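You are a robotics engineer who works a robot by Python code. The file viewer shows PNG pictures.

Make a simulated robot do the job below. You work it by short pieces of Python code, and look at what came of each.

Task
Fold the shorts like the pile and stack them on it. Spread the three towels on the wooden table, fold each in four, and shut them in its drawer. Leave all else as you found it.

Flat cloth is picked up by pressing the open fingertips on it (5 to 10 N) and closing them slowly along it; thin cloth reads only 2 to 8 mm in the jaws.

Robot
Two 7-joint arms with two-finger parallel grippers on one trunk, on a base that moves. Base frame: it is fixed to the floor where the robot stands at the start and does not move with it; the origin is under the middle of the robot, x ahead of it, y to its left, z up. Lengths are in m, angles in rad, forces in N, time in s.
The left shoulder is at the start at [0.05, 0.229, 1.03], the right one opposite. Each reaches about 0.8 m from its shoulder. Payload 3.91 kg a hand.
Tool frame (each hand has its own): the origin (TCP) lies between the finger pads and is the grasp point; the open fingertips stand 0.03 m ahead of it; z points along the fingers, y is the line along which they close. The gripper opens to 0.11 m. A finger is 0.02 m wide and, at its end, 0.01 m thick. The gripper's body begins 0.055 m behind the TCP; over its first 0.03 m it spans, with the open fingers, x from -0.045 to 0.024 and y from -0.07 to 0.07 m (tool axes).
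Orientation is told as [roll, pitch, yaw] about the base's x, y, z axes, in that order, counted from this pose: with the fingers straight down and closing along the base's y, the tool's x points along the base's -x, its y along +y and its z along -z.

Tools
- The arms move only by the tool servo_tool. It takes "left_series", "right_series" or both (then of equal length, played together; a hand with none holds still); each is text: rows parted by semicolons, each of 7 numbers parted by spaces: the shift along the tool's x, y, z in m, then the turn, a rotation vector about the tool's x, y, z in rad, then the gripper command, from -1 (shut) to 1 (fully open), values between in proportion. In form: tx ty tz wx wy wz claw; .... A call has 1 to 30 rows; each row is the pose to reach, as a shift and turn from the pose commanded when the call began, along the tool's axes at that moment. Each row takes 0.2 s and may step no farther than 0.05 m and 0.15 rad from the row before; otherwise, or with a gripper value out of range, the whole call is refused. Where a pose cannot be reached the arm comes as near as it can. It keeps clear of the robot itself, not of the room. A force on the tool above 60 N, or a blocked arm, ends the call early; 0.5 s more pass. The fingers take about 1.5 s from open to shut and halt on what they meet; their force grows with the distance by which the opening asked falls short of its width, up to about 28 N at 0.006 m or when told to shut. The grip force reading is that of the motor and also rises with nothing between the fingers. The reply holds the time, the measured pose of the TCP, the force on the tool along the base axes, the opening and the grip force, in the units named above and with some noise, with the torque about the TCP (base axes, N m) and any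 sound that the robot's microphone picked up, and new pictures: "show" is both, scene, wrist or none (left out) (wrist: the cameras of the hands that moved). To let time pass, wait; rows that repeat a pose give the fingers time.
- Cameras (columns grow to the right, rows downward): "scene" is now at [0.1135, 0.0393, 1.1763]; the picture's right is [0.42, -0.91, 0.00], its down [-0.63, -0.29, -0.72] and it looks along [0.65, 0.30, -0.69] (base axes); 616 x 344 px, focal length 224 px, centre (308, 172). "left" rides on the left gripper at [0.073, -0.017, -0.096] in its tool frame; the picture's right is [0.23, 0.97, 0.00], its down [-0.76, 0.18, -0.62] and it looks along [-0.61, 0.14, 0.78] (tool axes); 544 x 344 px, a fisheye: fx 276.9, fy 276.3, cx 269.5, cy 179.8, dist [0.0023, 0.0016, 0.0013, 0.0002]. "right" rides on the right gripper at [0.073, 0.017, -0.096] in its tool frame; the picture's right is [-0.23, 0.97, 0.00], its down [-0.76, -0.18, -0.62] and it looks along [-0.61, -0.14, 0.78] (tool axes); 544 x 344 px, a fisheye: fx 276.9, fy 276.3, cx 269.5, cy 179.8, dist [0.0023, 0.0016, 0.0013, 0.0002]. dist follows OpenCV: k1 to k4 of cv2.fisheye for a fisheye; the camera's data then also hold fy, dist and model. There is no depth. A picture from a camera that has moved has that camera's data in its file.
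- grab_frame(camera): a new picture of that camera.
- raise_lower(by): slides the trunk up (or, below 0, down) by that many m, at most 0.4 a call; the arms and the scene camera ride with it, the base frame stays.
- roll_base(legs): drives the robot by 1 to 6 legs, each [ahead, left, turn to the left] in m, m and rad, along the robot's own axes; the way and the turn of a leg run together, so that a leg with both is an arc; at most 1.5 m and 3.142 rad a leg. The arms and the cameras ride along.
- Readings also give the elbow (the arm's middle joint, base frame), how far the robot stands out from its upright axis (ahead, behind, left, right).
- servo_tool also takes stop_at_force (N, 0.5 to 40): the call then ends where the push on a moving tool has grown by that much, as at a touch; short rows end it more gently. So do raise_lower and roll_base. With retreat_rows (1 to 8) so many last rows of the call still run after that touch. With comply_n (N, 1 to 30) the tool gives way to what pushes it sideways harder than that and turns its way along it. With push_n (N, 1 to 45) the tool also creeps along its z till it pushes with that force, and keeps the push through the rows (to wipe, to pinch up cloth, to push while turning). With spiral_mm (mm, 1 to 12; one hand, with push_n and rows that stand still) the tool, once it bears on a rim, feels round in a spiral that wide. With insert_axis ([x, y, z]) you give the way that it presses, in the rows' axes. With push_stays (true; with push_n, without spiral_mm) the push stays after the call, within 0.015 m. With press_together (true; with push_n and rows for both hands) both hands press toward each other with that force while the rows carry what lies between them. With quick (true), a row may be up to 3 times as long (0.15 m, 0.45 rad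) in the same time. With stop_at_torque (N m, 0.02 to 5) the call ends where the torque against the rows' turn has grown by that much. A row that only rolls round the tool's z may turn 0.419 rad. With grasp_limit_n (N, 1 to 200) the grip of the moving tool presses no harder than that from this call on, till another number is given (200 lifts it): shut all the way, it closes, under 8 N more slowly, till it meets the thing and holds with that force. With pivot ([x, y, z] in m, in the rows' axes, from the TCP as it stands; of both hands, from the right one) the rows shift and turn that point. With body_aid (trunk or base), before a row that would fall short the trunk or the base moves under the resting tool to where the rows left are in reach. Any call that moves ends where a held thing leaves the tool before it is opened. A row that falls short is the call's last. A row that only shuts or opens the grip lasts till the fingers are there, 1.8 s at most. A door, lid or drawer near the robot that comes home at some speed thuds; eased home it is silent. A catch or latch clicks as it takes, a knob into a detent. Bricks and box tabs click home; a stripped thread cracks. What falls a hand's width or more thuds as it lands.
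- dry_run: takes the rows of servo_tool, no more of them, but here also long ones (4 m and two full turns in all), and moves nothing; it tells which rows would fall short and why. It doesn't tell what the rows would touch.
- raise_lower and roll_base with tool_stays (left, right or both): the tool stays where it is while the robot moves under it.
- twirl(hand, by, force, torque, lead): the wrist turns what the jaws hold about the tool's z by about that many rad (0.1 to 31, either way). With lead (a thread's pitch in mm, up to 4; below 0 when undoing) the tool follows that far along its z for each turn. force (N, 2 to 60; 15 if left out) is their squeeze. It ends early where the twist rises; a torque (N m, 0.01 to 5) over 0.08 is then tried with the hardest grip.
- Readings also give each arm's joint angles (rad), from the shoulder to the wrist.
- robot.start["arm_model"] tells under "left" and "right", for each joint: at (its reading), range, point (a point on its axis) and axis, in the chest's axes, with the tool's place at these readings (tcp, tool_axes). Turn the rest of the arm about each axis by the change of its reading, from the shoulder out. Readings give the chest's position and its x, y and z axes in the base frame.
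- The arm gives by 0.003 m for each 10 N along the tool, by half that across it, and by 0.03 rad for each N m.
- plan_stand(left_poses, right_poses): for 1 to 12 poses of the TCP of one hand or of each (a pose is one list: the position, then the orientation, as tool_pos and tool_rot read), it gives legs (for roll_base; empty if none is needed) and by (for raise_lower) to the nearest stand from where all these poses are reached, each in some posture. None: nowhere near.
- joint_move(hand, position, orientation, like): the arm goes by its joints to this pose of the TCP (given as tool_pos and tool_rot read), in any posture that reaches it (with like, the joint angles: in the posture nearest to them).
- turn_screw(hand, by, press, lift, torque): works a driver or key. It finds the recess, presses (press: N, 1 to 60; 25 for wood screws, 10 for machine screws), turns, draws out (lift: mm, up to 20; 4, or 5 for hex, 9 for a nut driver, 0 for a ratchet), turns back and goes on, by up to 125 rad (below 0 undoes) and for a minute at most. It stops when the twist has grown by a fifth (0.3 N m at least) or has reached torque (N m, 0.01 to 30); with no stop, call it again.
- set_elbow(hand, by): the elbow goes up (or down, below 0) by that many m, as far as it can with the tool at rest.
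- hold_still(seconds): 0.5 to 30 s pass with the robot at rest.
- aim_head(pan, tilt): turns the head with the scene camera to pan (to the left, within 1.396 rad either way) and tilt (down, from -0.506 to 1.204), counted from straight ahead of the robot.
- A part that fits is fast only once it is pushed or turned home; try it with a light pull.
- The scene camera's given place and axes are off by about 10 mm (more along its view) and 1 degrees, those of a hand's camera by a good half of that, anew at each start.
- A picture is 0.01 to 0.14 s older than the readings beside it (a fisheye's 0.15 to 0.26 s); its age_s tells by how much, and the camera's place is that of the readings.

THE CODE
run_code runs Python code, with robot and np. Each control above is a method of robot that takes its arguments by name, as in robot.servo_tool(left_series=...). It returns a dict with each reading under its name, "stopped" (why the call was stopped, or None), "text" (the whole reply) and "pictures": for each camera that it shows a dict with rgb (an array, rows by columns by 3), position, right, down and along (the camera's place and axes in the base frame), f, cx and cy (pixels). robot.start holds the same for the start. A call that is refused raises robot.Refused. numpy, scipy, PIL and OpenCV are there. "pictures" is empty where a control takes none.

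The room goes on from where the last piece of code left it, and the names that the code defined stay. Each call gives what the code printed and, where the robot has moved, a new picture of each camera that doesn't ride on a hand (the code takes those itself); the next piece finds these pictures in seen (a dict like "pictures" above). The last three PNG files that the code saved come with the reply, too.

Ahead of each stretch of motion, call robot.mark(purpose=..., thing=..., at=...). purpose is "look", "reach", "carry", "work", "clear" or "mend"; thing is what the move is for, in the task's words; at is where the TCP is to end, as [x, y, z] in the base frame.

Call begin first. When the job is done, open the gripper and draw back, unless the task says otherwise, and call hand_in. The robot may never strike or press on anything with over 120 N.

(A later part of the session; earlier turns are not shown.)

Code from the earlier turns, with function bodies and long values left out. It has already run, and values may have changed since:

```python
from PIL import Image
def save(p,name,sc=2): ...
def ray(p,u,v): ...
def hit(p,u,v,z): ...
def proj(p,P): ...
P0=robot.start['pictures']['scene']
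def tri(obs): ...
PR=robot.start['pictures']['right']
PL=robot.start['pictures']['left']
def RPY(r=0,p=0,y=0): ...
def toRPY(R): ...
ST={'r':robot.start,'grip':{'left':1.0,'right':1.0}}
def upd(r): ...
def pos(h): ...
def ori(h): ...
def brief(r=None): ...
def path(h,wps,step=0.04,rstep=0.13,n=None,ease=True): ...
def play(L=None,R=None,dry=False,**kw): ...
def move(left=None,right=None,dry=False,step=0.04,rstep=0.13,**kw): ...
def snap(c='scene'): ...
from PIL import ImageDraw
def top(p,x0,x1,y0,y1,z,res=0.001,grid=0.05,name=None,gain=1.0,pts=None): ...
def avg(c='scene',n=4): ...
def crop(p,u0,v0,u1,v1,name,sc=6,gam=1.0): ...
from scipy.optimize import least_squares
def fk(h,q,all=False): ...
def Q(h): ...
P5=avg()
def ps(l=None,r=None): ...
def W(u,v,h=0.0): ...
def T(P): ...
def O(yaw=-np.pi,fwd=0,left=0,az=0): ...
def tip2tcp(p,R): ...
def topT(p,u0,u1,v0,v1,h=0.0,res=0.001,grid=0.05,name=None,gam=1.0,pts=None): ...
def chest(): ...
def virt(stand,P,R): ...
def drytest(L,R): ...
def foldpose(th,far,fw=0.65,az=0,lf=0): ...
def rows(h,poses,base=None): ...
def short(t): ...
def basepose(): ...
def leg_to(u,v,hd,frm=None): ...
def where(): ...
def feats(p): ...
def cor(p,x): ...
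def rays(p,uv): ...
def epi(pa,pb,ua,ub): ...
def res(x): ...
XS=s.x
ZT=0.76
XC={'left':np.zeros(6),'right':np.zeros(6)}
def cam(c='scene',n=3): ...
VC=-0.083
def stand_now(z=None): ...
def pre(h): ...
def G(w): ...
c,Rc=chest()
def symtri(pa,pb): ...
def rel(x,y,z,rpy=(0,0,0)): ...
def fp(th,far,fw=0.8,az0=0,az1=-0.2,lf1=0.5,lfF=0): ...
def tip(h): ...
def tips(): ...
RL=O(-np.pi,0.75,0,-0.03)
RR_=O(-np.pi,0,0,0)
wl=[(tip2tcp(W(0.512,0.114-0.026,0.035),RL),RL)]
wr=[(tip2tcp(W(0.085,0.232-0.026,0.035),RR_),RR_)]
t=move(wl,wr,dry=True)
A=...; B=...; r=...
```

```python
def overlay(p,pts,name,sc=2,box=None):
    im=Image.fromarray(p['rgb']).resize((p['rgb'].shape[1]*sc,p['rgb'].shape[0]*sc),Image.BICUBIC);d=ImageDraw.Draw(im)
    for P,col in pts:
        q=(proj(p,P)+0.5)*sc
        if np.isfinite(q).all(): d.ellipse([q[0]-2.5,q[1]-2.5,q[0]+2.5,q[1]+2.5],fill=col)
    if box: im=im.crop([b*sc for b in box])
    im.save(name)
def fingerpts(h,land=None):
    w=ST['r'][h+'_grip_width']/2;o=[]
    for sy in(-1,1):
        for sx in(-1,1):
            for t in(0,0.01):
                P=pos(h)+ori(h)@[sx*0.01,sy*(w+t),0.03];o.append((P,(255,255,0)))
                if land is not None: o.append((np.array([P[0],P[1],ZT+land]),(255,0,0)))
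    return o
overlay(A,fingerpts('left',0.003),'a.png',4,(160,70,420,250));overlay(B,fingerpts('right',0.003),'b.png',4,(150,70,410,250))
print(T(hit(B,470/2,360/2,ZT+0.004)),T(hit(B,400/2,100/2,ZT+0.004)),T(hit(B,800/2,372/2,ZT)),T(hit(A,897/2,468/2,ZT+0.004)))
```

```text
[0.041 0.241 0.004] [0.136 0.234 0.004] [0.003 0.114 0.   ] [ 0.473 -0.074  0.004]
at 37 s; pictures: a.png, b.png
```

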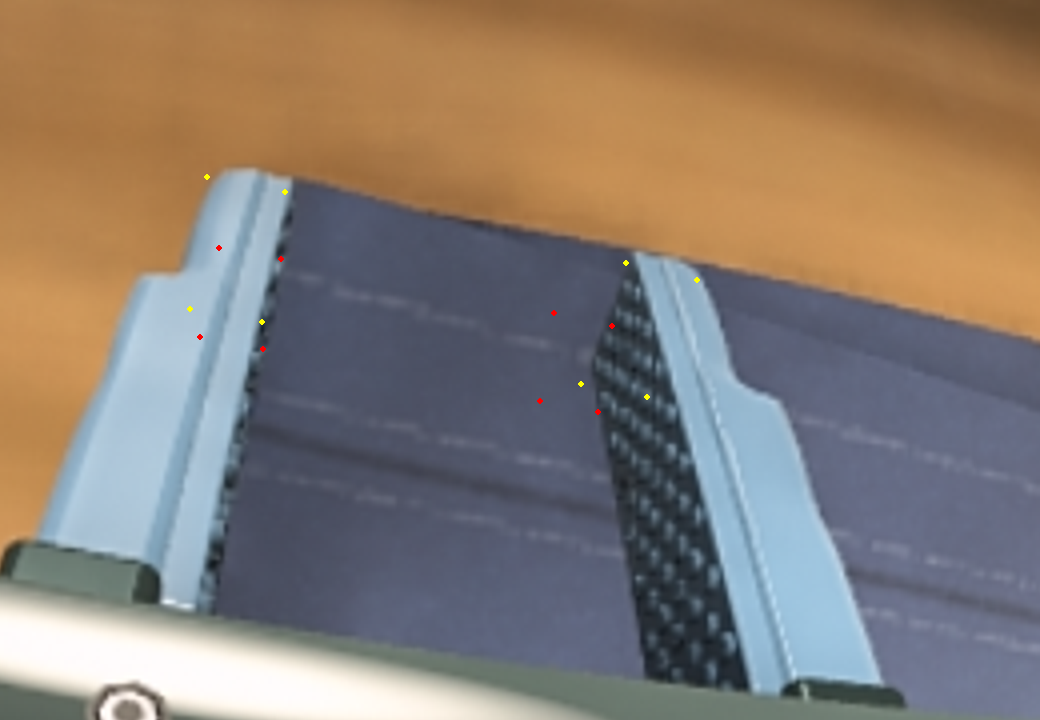

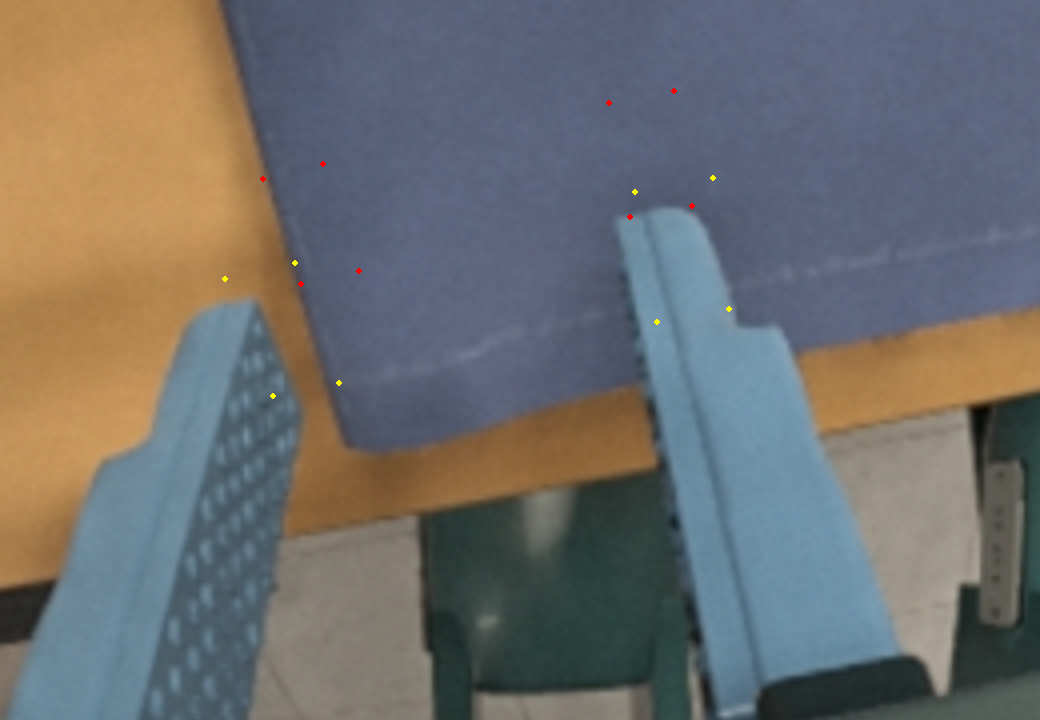

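```python
s0=robot.start
def toolpt(st,h,x,y,z): return np.array(st[h+'_tool_pos'])+RPY(*st[h+'_tool_rot'])@[x,y,z]
def b4(u,v,box): return (box[0]+u/4-0.5,box[1]+v/4-0.5)
p0c=cor(P0,XS);p5c=cor(P5,XS)
legFL=hit(p0c,245.5,235.5,0);legFR=hit(p5c,374.5,241.5,0);legW=hit(p5c,381,257,0);print(legFL,legFR,legW,T(legFL),T(legFR),T(legW))
w=0.0449/2;st=ST['r']
obs={'left':[(A['raw'],toolpt(st,'left',0.01,-w,0.03),b4(295,178,(160,70)),1),(A['raw'],toolpt(st,'left',0.01,w,0.03),b4(635,251,(160,70)),1),(A['raw'],toolpt(st,'left',-0.01,w,0.03),b4(592,365,(160,70)),1),
 (PL,toolpt(s0,'left',0.01,-0.055,0.03),(172.7,103.8),1),(PL,toolpt(s0,'left',-0.01,-0.055,0.03),(171.5,134.5),0.7),(PL,toolpt(s0,'left',0.01,0.055,0.03),(368.7,146),1),(PL,toolpt(s0,'left',-0.01,0.055,0.03),(357,172),0.7),
 (A['raw'],W(0.476,-0.083,0.004),(448.2,233.7),0.3),(PL,legFL,(333,105),0.4),(PL,legFR,(73,84),0.4),(PL,legW,(67,63),0.4)],
'right':[(B['raw'],toolpt(st,'right',0.01,-w,0.03),b4(257,299,(150,70)),1),(B['raw'],toolpt(st,'right',-0.01,-w,0.03),b4(303,415,(150,70)),1),(B['raw'],toolpt(st,'right',0.01,w,0.03),b4(616,217,(150,70)),1),
 (PR,toolpt(s0,'right',0.01,-0.055,0.03),(162,159),1),(PR,toolpt(s0,'right',-0.01,-0.055,0.03),(174,184),0.7),(PR,toolpt(s0,'right',0.01,0.055,0.03),(368,112.5),1),(PR,toolpt(s0,'right',-0.01,0.055,0.03),(370,143),0.7),
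 (B['raw'],W(0.053,0.235,0.004),(235.5,180),0.2),(PR,legFL,(437,51.5),0.4),(PR,legFR,(182,122),0.4),(PR,legW,(168.5,103.5),0.4)]}
for h in obs:
    f=lambda x:np.r_[np.concatenate([(proj(cor(p,x),P)-uv)*wt for p,P,uv,wt in obs[h]]),x[:3]/0.008,x[3:]/0.012]
    s=least_squares(f,np.zeros(6),x_scale=0.01);XC[h]=s.x;print(h,s.x,s.fun[:-6].round(1))
A=cam('left');B=cam('right')
overlay(A,fingerpts('left',0.003),'a.png',4,(160,70,420,250));overlay(B,fingerpts('right',0.003),'b.png',4,(150,70,410,250))
print(T(hit(B,470/2,360/2,ZT+0.004)),T(hit(B,400/2,100/2,ZT+0.004)),T(hit(B,800/2,372/2,ZT)),T(hit(A,897/2,468/2,ZT+0.004)))
```

```text
[0.569 0.684 0.   ] [ 0.656 -0.386  0.   ] [ 0.562 -0.409  0.   ] [ 0.054  0.682 -0.76 ] [ 0.057 -0.392 -0.76 ] [-0.039 -0.407 -0.76 ]
left [-0.002  0.001 -0.004 -0.01   0.002 -0.003] [ 0.9  0.6 -1.   0.1 -1.5  1.   0.3 -1.  -0.2  0.5  1.3 -0.9 -0.5  0.1  1.7 -1.9  0.1  1.1 -0.2 -0.2 -0.  -0.3]
right [ 0.006 -0.005  0.005  0.001 -0.016  0.011] [ 0.9  0.2  2.2  1.5 -1.1  1.3 -2.1 -2.6  0.8  0.1 -0.2 -1.5 -0.1  1.6 -0.4 -1.3 -0.6 -0.  -0.4 -0.  -0.3 -0. ]
[0.048 0.236 0.004] [0.138 0.227 0.004] [0.009 0.116 0.   ] [ 0.47  -0.077  0.004]
at 37 s; pictures: a.png, b.png
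```

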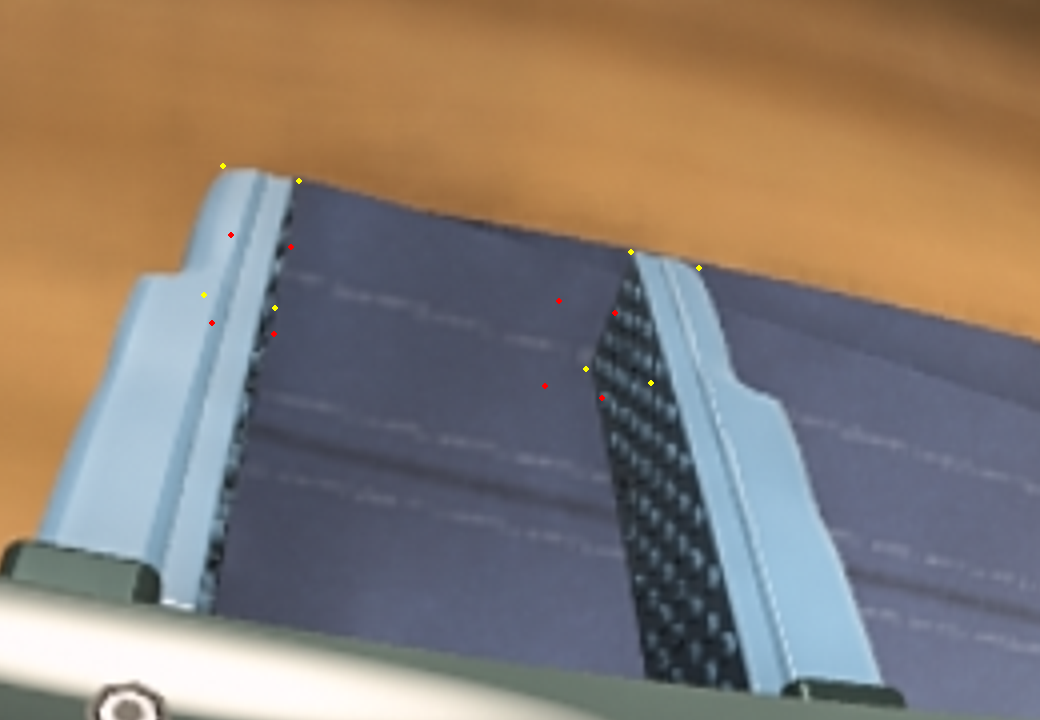

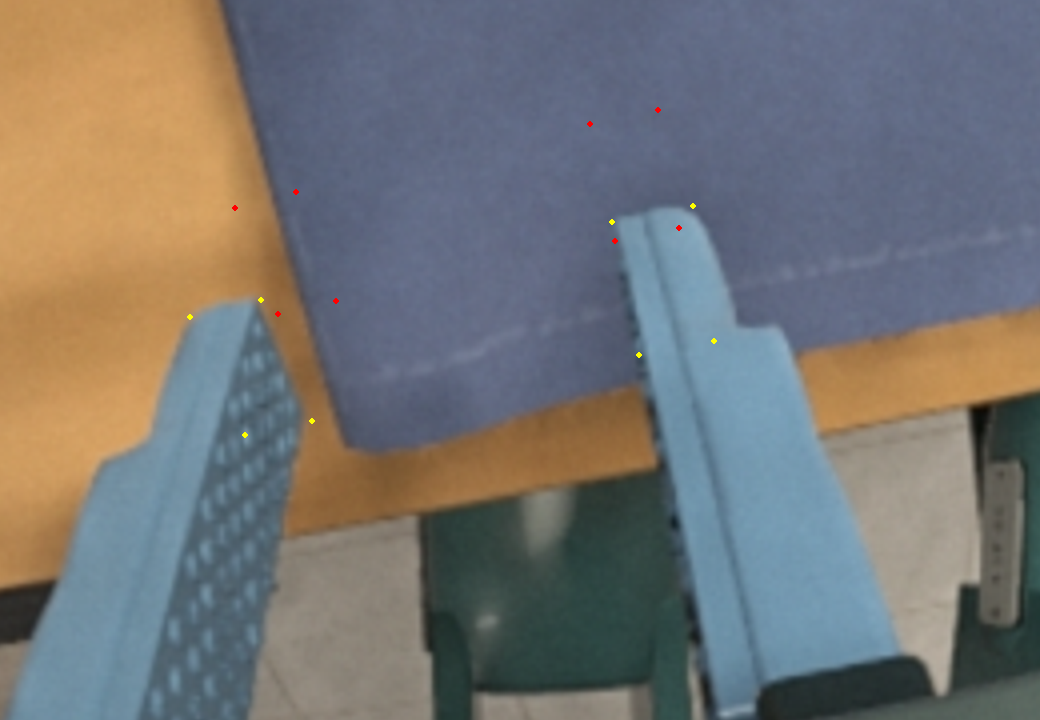

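```python
robot.mark(purpose='reach',thing='the shorts',at=W(0.085,0.205,0.033).tolist())
F0={h:np.array(ST['r'][h+'_force']) for h in('left','right')}
r=move([(tip2tcp(W(0.512,0.088,0.021),RL),RL)],[(tip2tcp(W(0.085,0.205,0.014),RR_),RR_)]);tips()
def hold(h,n,g=None): return [(pos(h),ori(h),ST['grip'][h] if g is None else g)]*n
r=play(hold('left',8),hold('right',8),push_n=7);brief();tips()
A=cam('left');B=cam('right');save(A,'a.png');save(B,'b.png')
```

```text
tips L [0.512 0.088 0.021] R [0.085 0.205 0.014]
t 39.8 stopped None base [0.3525, 0.0827, -0.169] chestz 1.0376
  left [1.0633, 0.1274, 0.7916] [0.005, 0.752, -3.087] F [-4.8, -2.1, 1.3] w 0.0449 gf 0.2 elb [0.735, 0.3448, 0.9471]
  right [0.6376, 0.2106, 0.7944] [0.003, 0.007, -3.066] F [-0.8, 0.2, 6.9] w 0.0449 gf 0.1 elb [0.6651, -0.0851, 1.028]
  >> ["left joints allow a turn about the tool's z of: [1.222, -2.094]", "right joints allow a turn about the tool's z of: [1.396, -4.538]", 'stops so far: 1']
tips L [0.523 0.087 0.01 ] R [0.085 0.204 0.004]
at 40 s; pictures: scene, a.png, b.png
```

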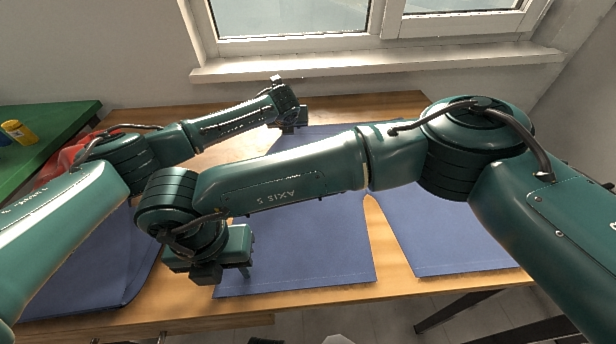

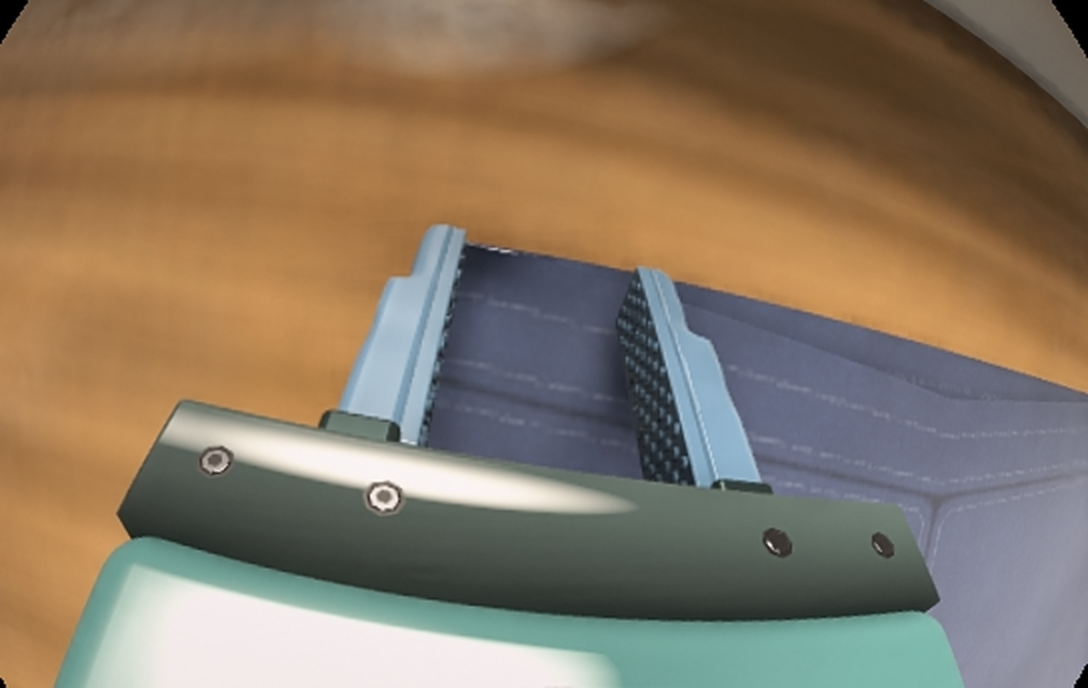

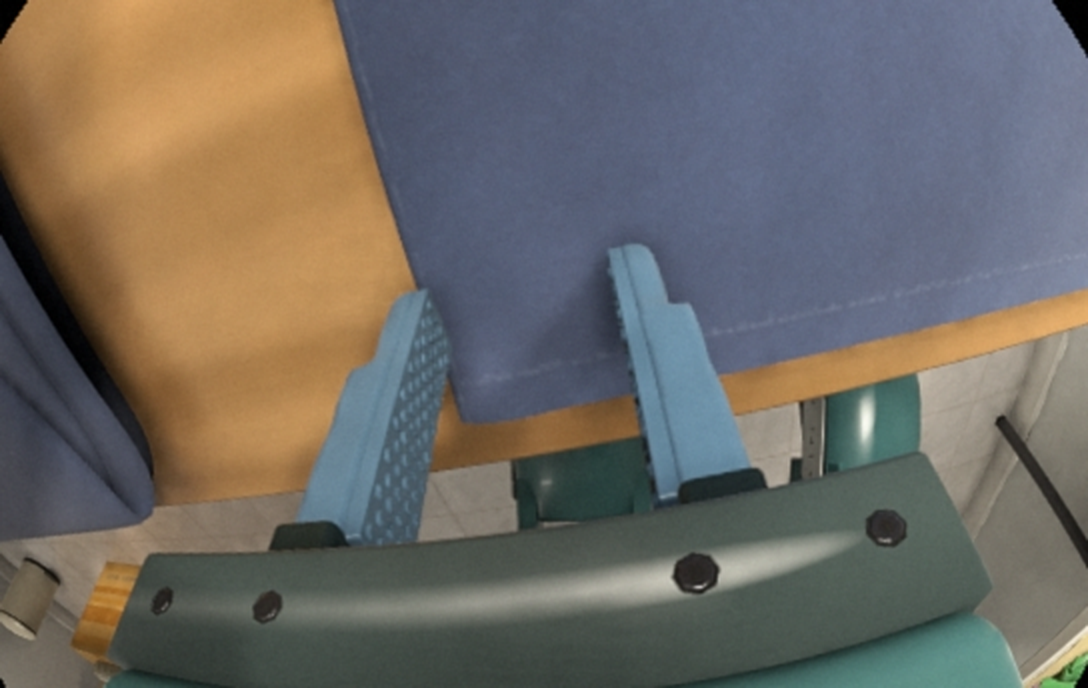

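```python
def closing(h,shift,n=8,g1=-1):
    g0=ST['grip'][h];p=pos(h);R=ori(h)
    return [(p+np.asarray(shift)*min(1,i/n),R,g0+(g1-g0)*min(1,i/n)) for i in range(1,n+3)]
VH=W(0,1)-W(0,0);UH=W(1,0)-W(0,0);ZH=np.array([0,0,1.])
robot.mark(purpose='work',thing='the shorts',at=(pos('right')-0.018*VH).tolist())
r=play(closing('left',-0.018*VH),closing('right',-0.018*VH),push_n=7);brief();tips()
A=cam('left');B=cam('right');save(A,'a.png');save(B,'b.png')
```

```text
t 42.1 stopped None base [0.3525, 0.0827, -0.169] chestz 1.0376
  left [1.0668, 0.1113, 0.792] [0.007, 0.75, -3.084] F [-4.3, 0.2, 4.9] w 0.0063 gf 8.6 elb [0.737, 0.3279, 0.948]
  right [0.6389, 0.1939, 0.7948] [-0.003, 0.009, -3.063] F [0.0, 3.2, 6.1] w 0.0066 gf 11.5 elb [0.6689, -0.1032, 1.029]
  >> ["left joints allow a turn about the tool's z of: [1.222, -2.269]", "right joints allow a turn about the tool's z of: [1.571, -4.538]", 'stops so far: 1']
tips L [0.525 0.071 0.01 ] R [0.085 0.188 0.005]
at 42 s; pictures: scene, a.png, b.png
```

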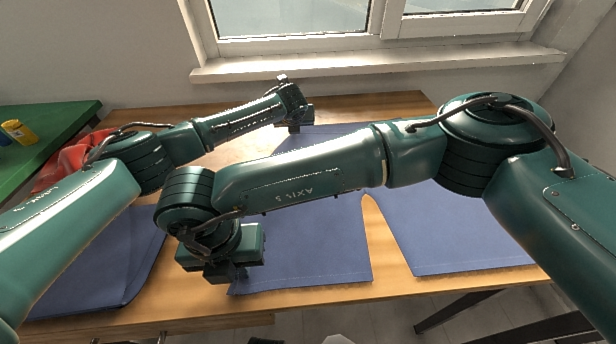

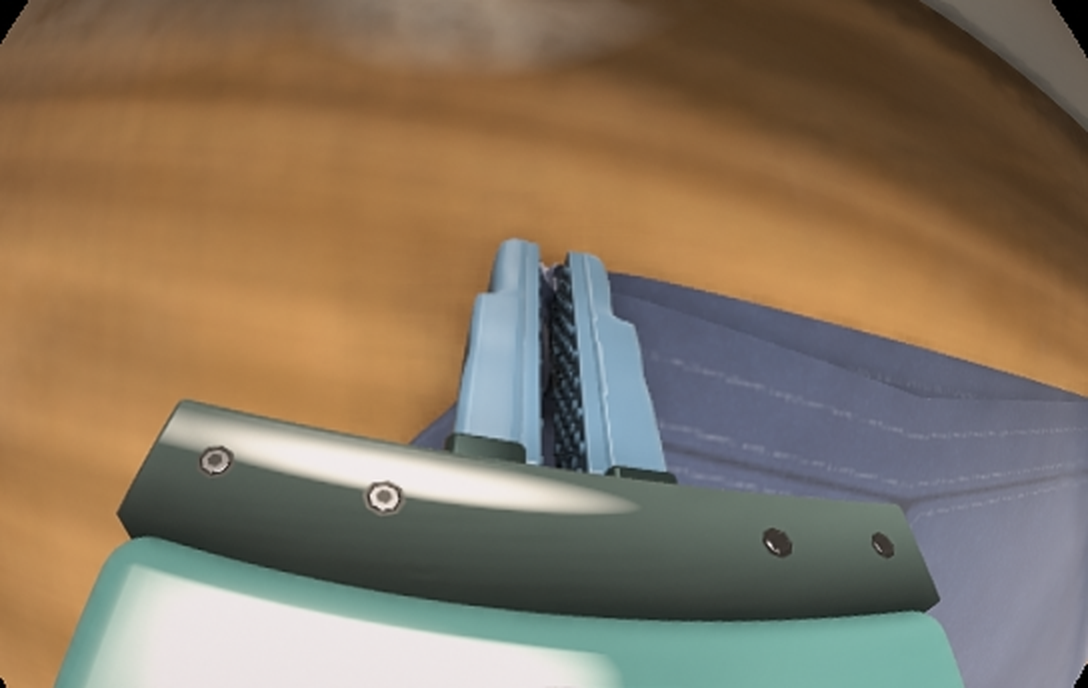

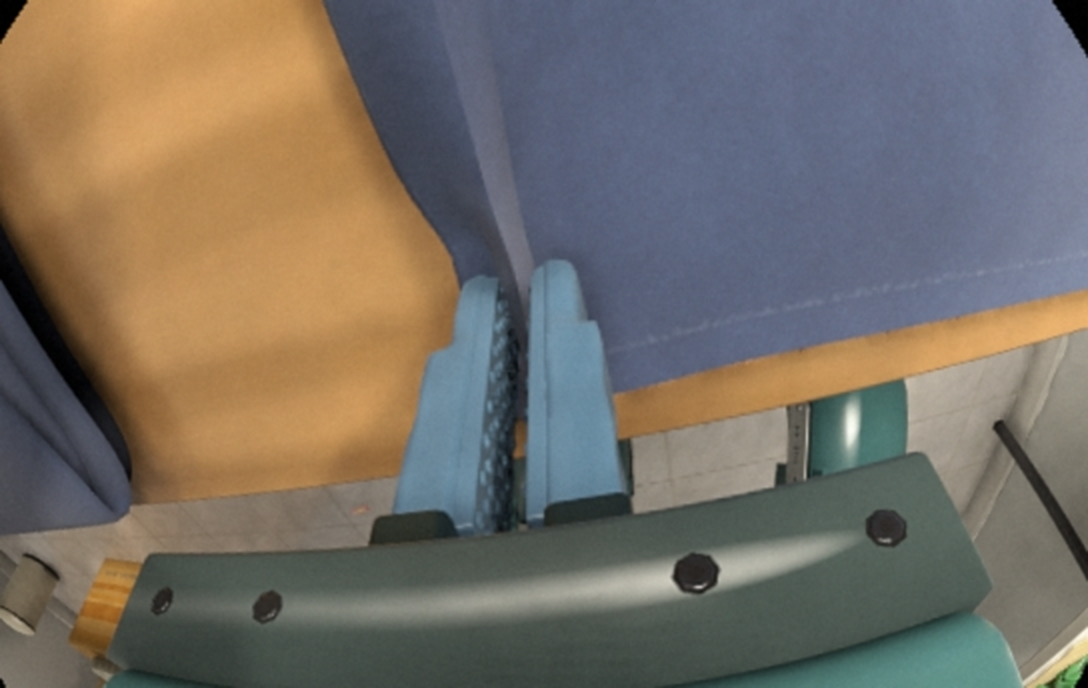

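```python
def fp(th,far,endc=0.0):
    k=th/np.pi;e=endc*k
    if far:
        R=O(-np.pi,0.75+0.05*k,0,-0.03-0.12*k);return tip2tcp(W(0.524,VC+0.154*np.cos(th)+e,0.011+0.010*k+0.125*np.sin(th)),R),R
    R=O(-np.pi,0,0.55*max(0,k-0.3)/0.7,0);return tip2tcp(W(0.085,VC+0.271*np.cos(th)+e,0.005+0.011*k+0.225*np.sin(th)),R),R
ths=np.pi/2*np.array([0.04,0.1,0.18,0.27,0.36,0.45,0.54,0.63,0.72,0.81,0.89,0.96,1.0])
L=[(*fp(t,1),-1) for t in ths];R=[(*fp(t,0),-1) for t in ths]
t=play(L,R,dry=True)
if 'every row' in t:
    robot.mark(purpose='work',thing='the shorts',at=fp(np.pi,0)[0].tolist())
    r=play(L,R);brief();tips()
    A=cam('left');B=cam('right');save(A,'a.png');save(B,'b.png');save(cam(),'c.png')
```

```text
dry: every row is in reach
t 45.2 stopped None base [0.3525, 0.0827, -0.169] chestz 1.0394
  left [1.0775, -0.0424, 0.9178] [-0.005, 0.779, 3.129] F [-2.9, -1.9, -2.2] w 0.0046 gf 27.8 elb [0.715, 0.152, 1.036]
  right [0.6609, -0.0814, 1.0231] [-0.159, -0.005, -3.065] F [-0.6, 1.2, -1.0] w 0.0063 gf 10.8 elb [0.5711, -0.3751, 1.099]
  >> ["left joints allow a turn about the tool's z of: [0.698, -5.411]", "right joints allow a turn about the tool's z of: [1.92, -4.363]", 'stops so far: 1']
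tips L [ 0.525 -0.084  0.136] R [ 0.085 -0.084  0.233]
at 47 s; pictures: scene, a.png, b.png, c.png
```

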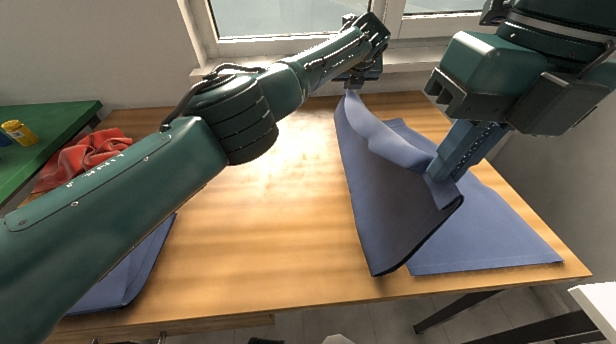

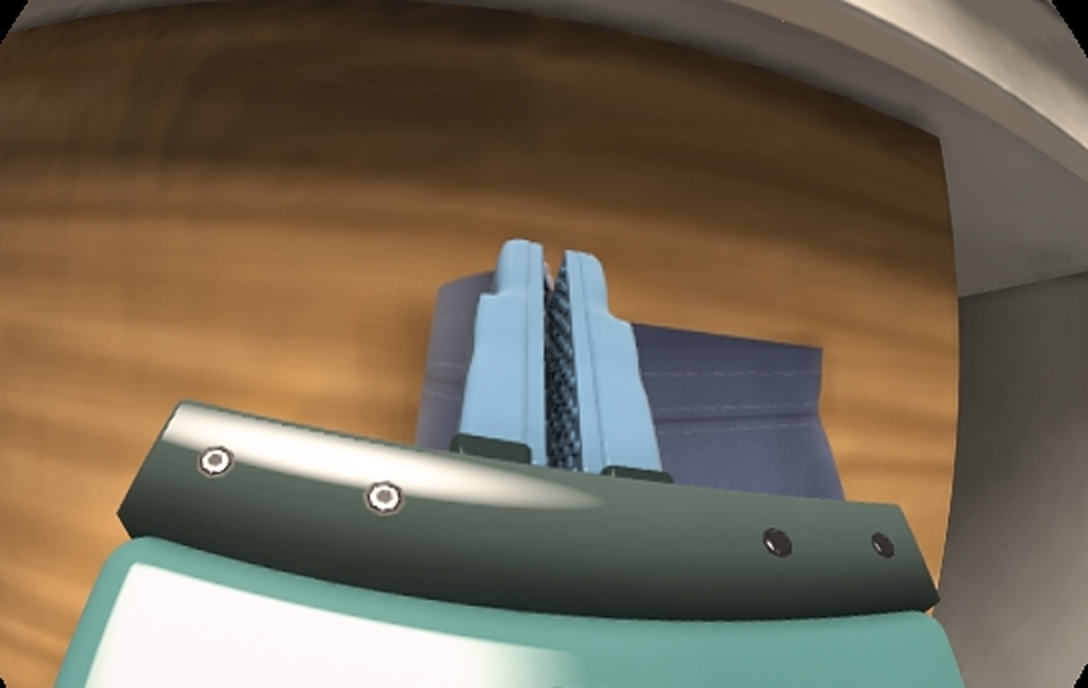

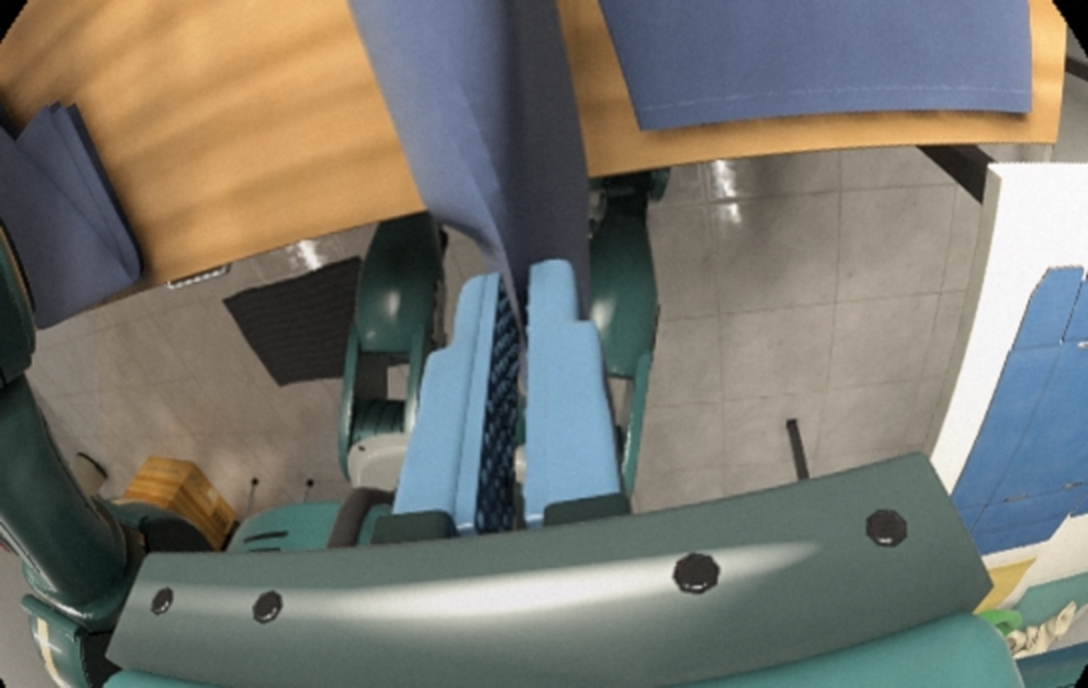

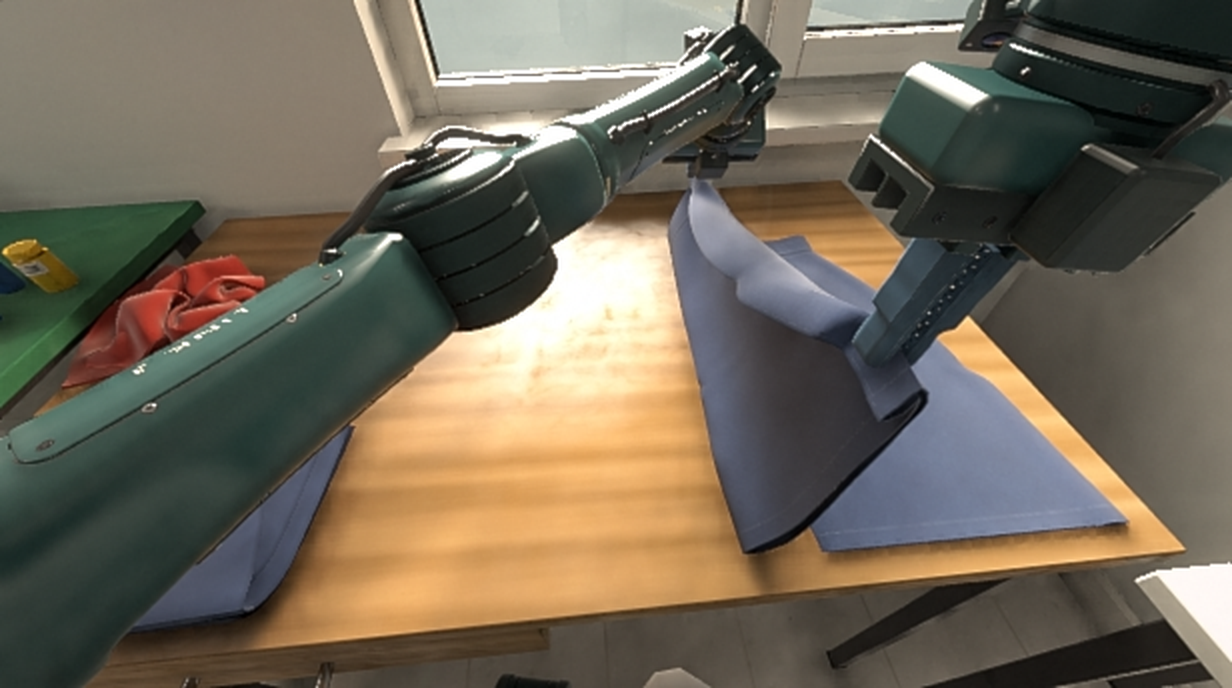

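```python
r=upd(robot.roll_base(legs=[leg_to(-0.2,0.0,-0.42)],tool_stays='both'));brief();where();tips()
ths=np.pi/2*(1+np.array([0.05,0.13,0.22,0.31,0.40,0.49,0.58,0.67,0.76,0.84,0.91,0.96,1.0]))
L=[(*fp(t,1,0.006),-1) for t in ths];R=[(*fp(t,0,0.006),-1) for t in ths]
t=play(L,R,dry=True)
S=cam();topT(S,0,0.7,-0.5,0.2,name='a.png',h=0.003)
```

```text
t 49.9 stopped None base [0.3669, -0.0195, -0.343] chestz 1.0381
  left [1.0757, -0.0453, 0.9179] [-0.002, 0.773, 3.124] F [-3.3, -1.8, -2.2] w 0.0046 gf 28.0 elb [0.798, 0.215, 1.001]
  right [0.659, -0.0825, 1.0227] [-0.152, -0.007, -3.07] F [-0.2, 1.3, -1.1] w 0.005 gf 28.2 elb [0.5992, -0.393, 1.127]
  >> ['stops so far: 1']
stand u,v,hd,z -0.202 -0.001 -0.422 1.0381 odo [0.3669, -0.0195, -0.343]
tips L [ 0.522 -0.087  0.136] R [ 0.083 -0.085  0.233]
dry: every row is in reach
at 50 s; pictures: scene, a.png
```

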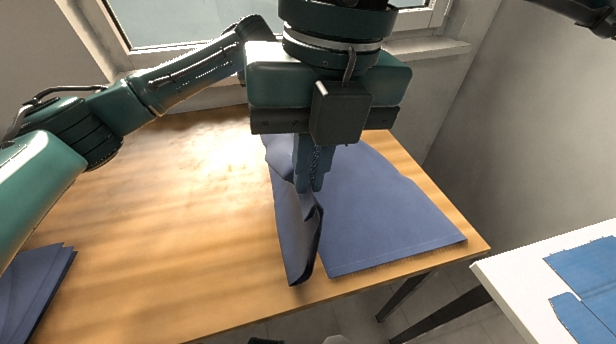

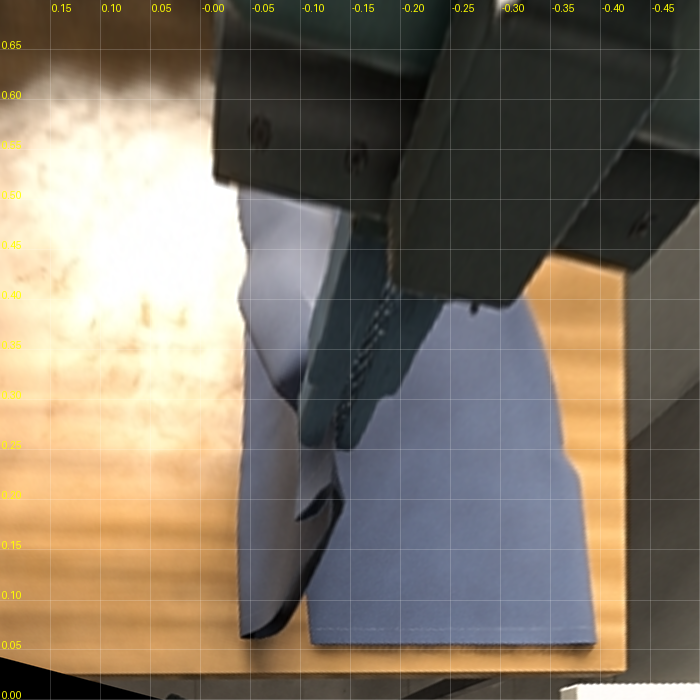

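```python
r=play(L,R);brief();tips()
A=cam('left');B=cam('right');save(A,'a.png');save(B,'b.png');S=cam();save(S,'c.png')
```

```text
t 53.7 stopped None base [0.3669, -0.0196, -0.343] chestz 1.0382
  left [1.0873, -0.1885, 0.8025] [0.0, 0.803, 3.074] F [-4.8, -2.9, -0.7] w 0.0046 gf 28.3 elb [0.7661, 0.0559, 0.9651]
  right [0.6824, -0.3563, 0.8013] [-0.55, 0.0, -3.065] F [0.7, 1.3, 0.8] w 0.0046 gf 28.1 elb [0.4039, -0.545, 0.9681]
  >> ["left joints allow a turn about the tool's z of: [1.047, -5.411]", "right joints allow a turn about the tool's z of: [2.793, -3.142]", 'stops so far: 1']
tips L [ 0.523 -0.232  0.022] R [ 0.085 -0.348  0.016]
at 54 s; pictures: scene, a.png, b.png, c.png
```

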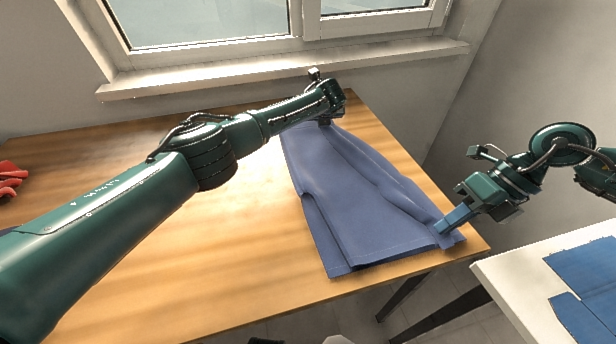

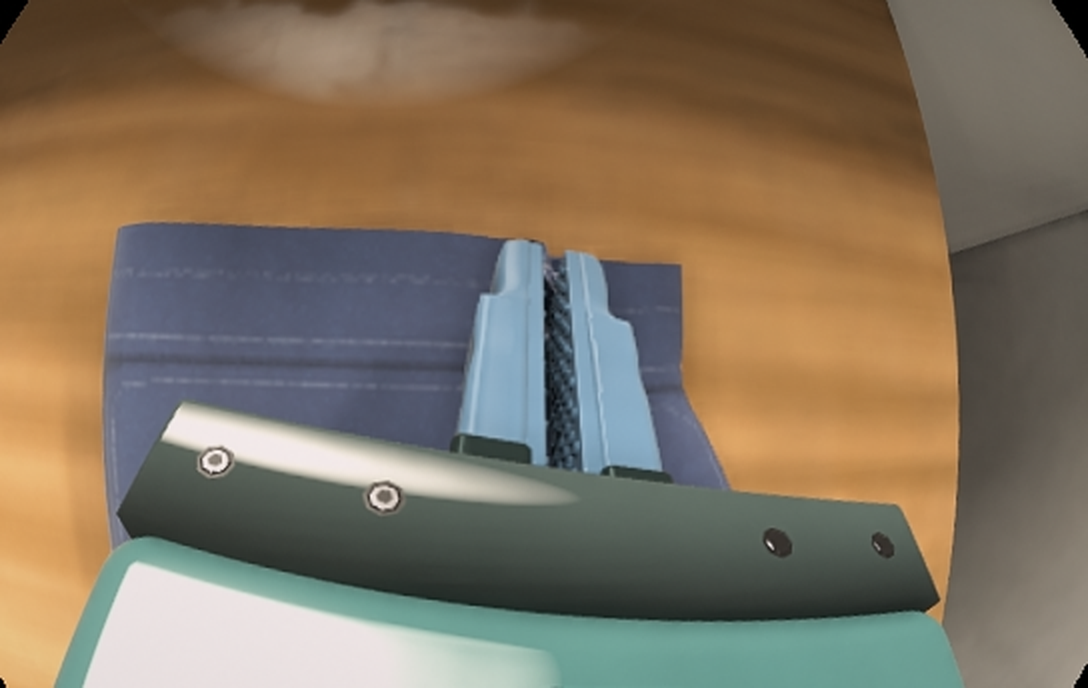

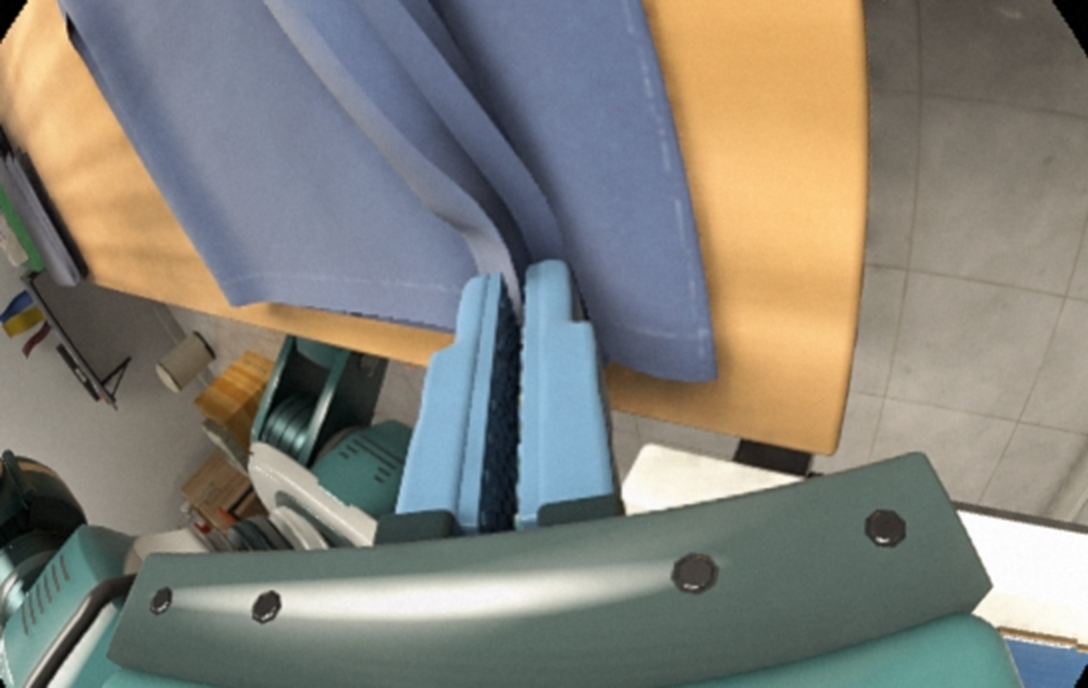

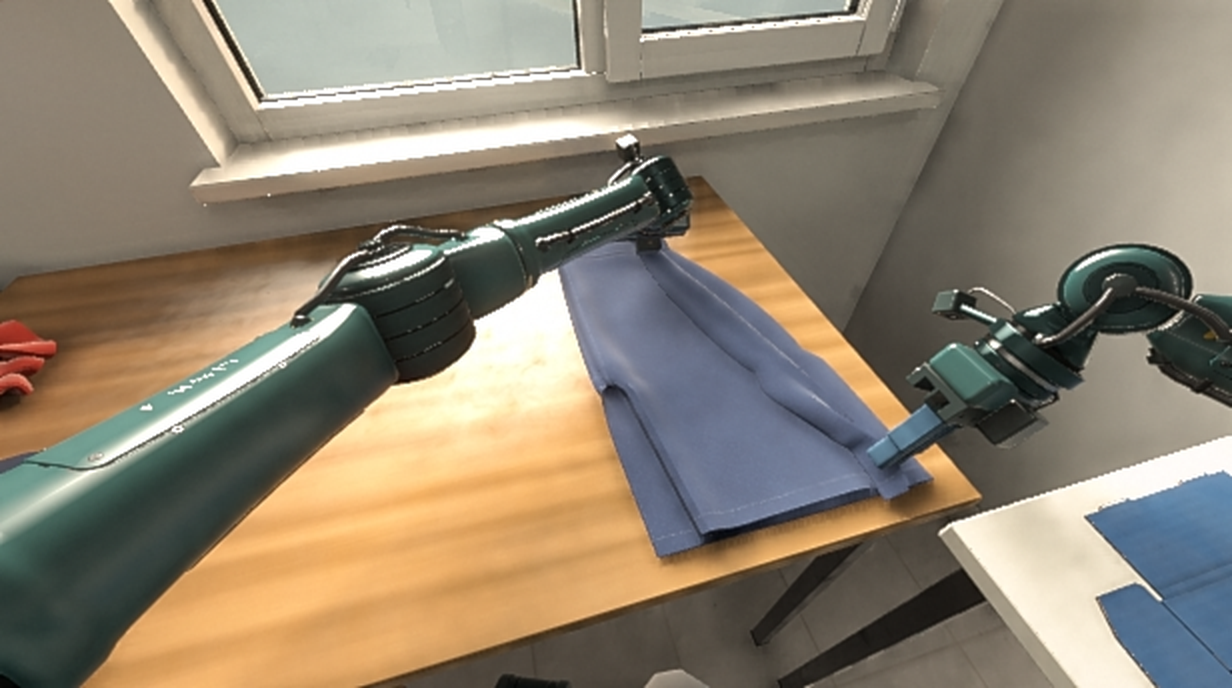

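```python
topT(S,0,0.65,-0.5,0.05,name='a.png',h=0.008,res=0.0007,gam=0.8)
print(T(hit(A,682/2,265/2,ZT+0.005)),T(hit(A,120/2,228/2,ZT+0.01)),T(hit(B,716/2,380/2,ZT+0.004)),T(hit(B,232/2,305/2,ZT+0.008)),T(hit(B,833/2,453/2,ZT)))
crop(S,270,110,490,290,'b.png',6,0.8)
```

```text
[ 0.536 -0.28   0.005] [ 0.54  -0.096  0.01 ] [ 0.059 -0.393  0.004] [ 0.053 -0.123  0.008] [ 0.036 -0.426  0.   ]
at 54 s; pictures: a.png, b.png
```

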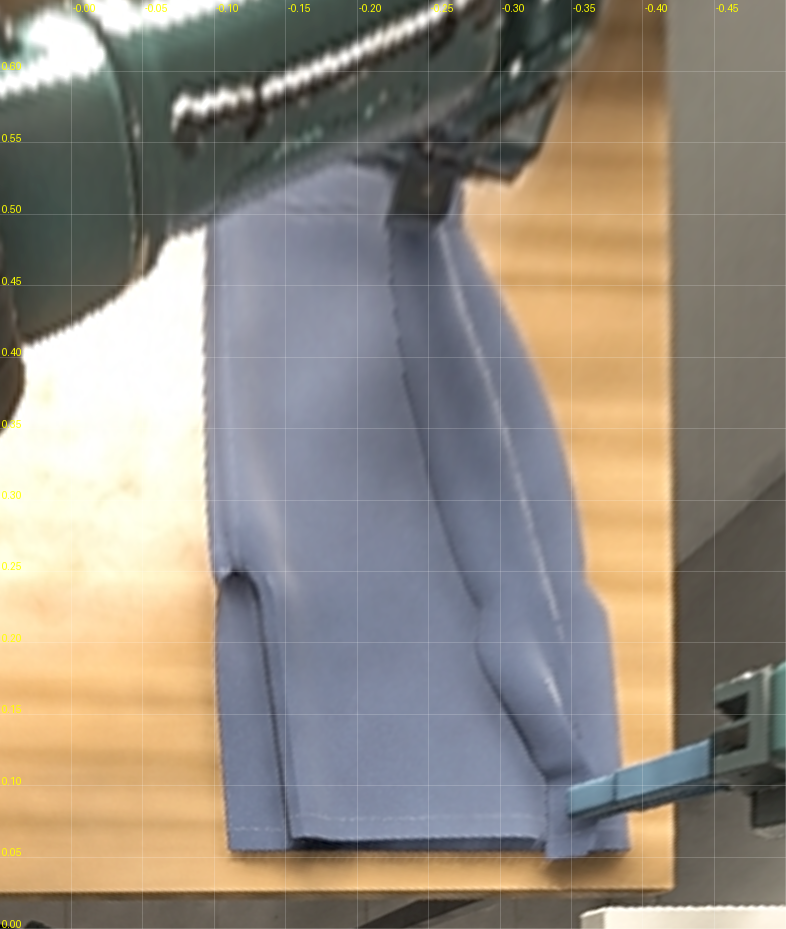

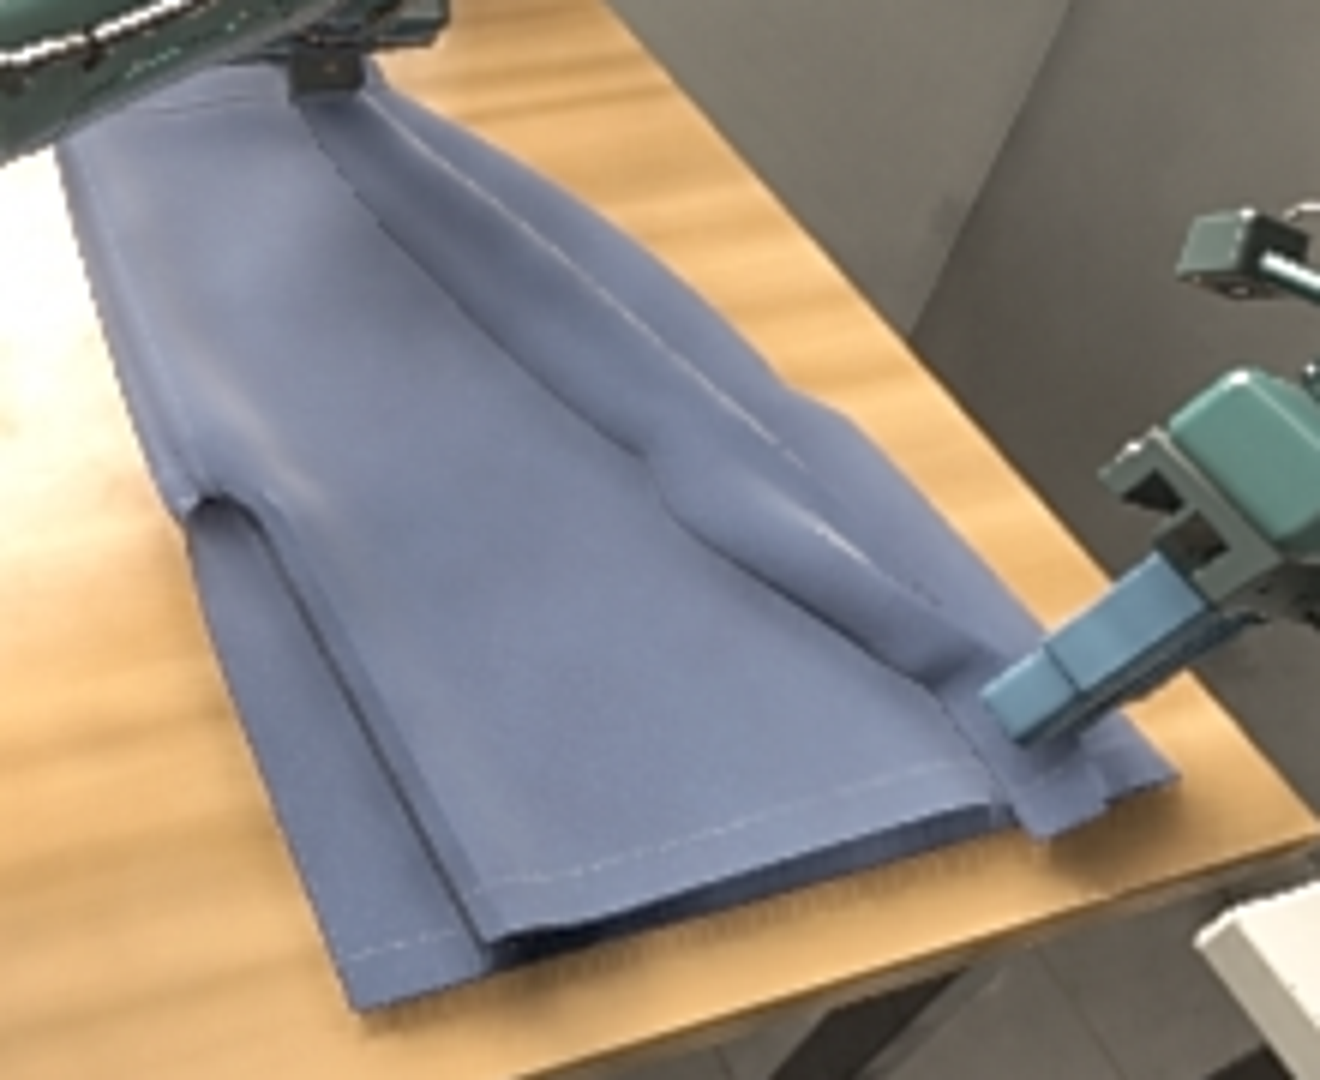

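```python
robot.mark(purpose='clear',thing='the shorts',at=(pos('right')+0.008*ZH).tolist())
def opening(h,shift,g1,n=4,extra=1):
    g0=ST['grip'][h];p=pos(h);R=ori(h)
    return [(p+np.asarray(shift)*min(1,i/n),R,g0+(g1-g0)*min(1,i/n)) for i in range(1,n+1+extra)]
r=play(opening('left',0.001*ZH,G(0.05)),opening('right',0.008*ZH,G(0.045)));brief();tips()
A=cam('left');B=cam('right');save(A,'a.png');save(B,'b.png');S=cam();crop(S,270,110,490,290,'c.png',5,0.8)
```

```text
t 54.9 stopped None base [0.3669, -0.0196, -0.343] chestz 1.0381
  left [1.0875, -0.1871, 0.8024] [-0.002, 0.803, 3.068] F [-2.2, -1.8, -2.1] w 0.0505 gf 0.0 elb [0.7671, 0.058, 0.9641]
  right [0.682, -0.3559, 0.8098] [-0.548, 0.002, -3.065] F [-1.0, 1.2, 0.2] w 0.0455 gf 0.2 elb [0.4031, -0.5462, 0.9709]
  >> ["left joints allow a turn about the tool's z of: [1.047, -5.411]", "right joints allow a turn about the tool's z of: [2.793, -3.316]", 'stops so far: 1']
tips L [ 0.523 -0.231  0.022] R [ 0.085 -0.348  0.024]
at 55 s; pictures: scene, a.png, b.png, c.png
```

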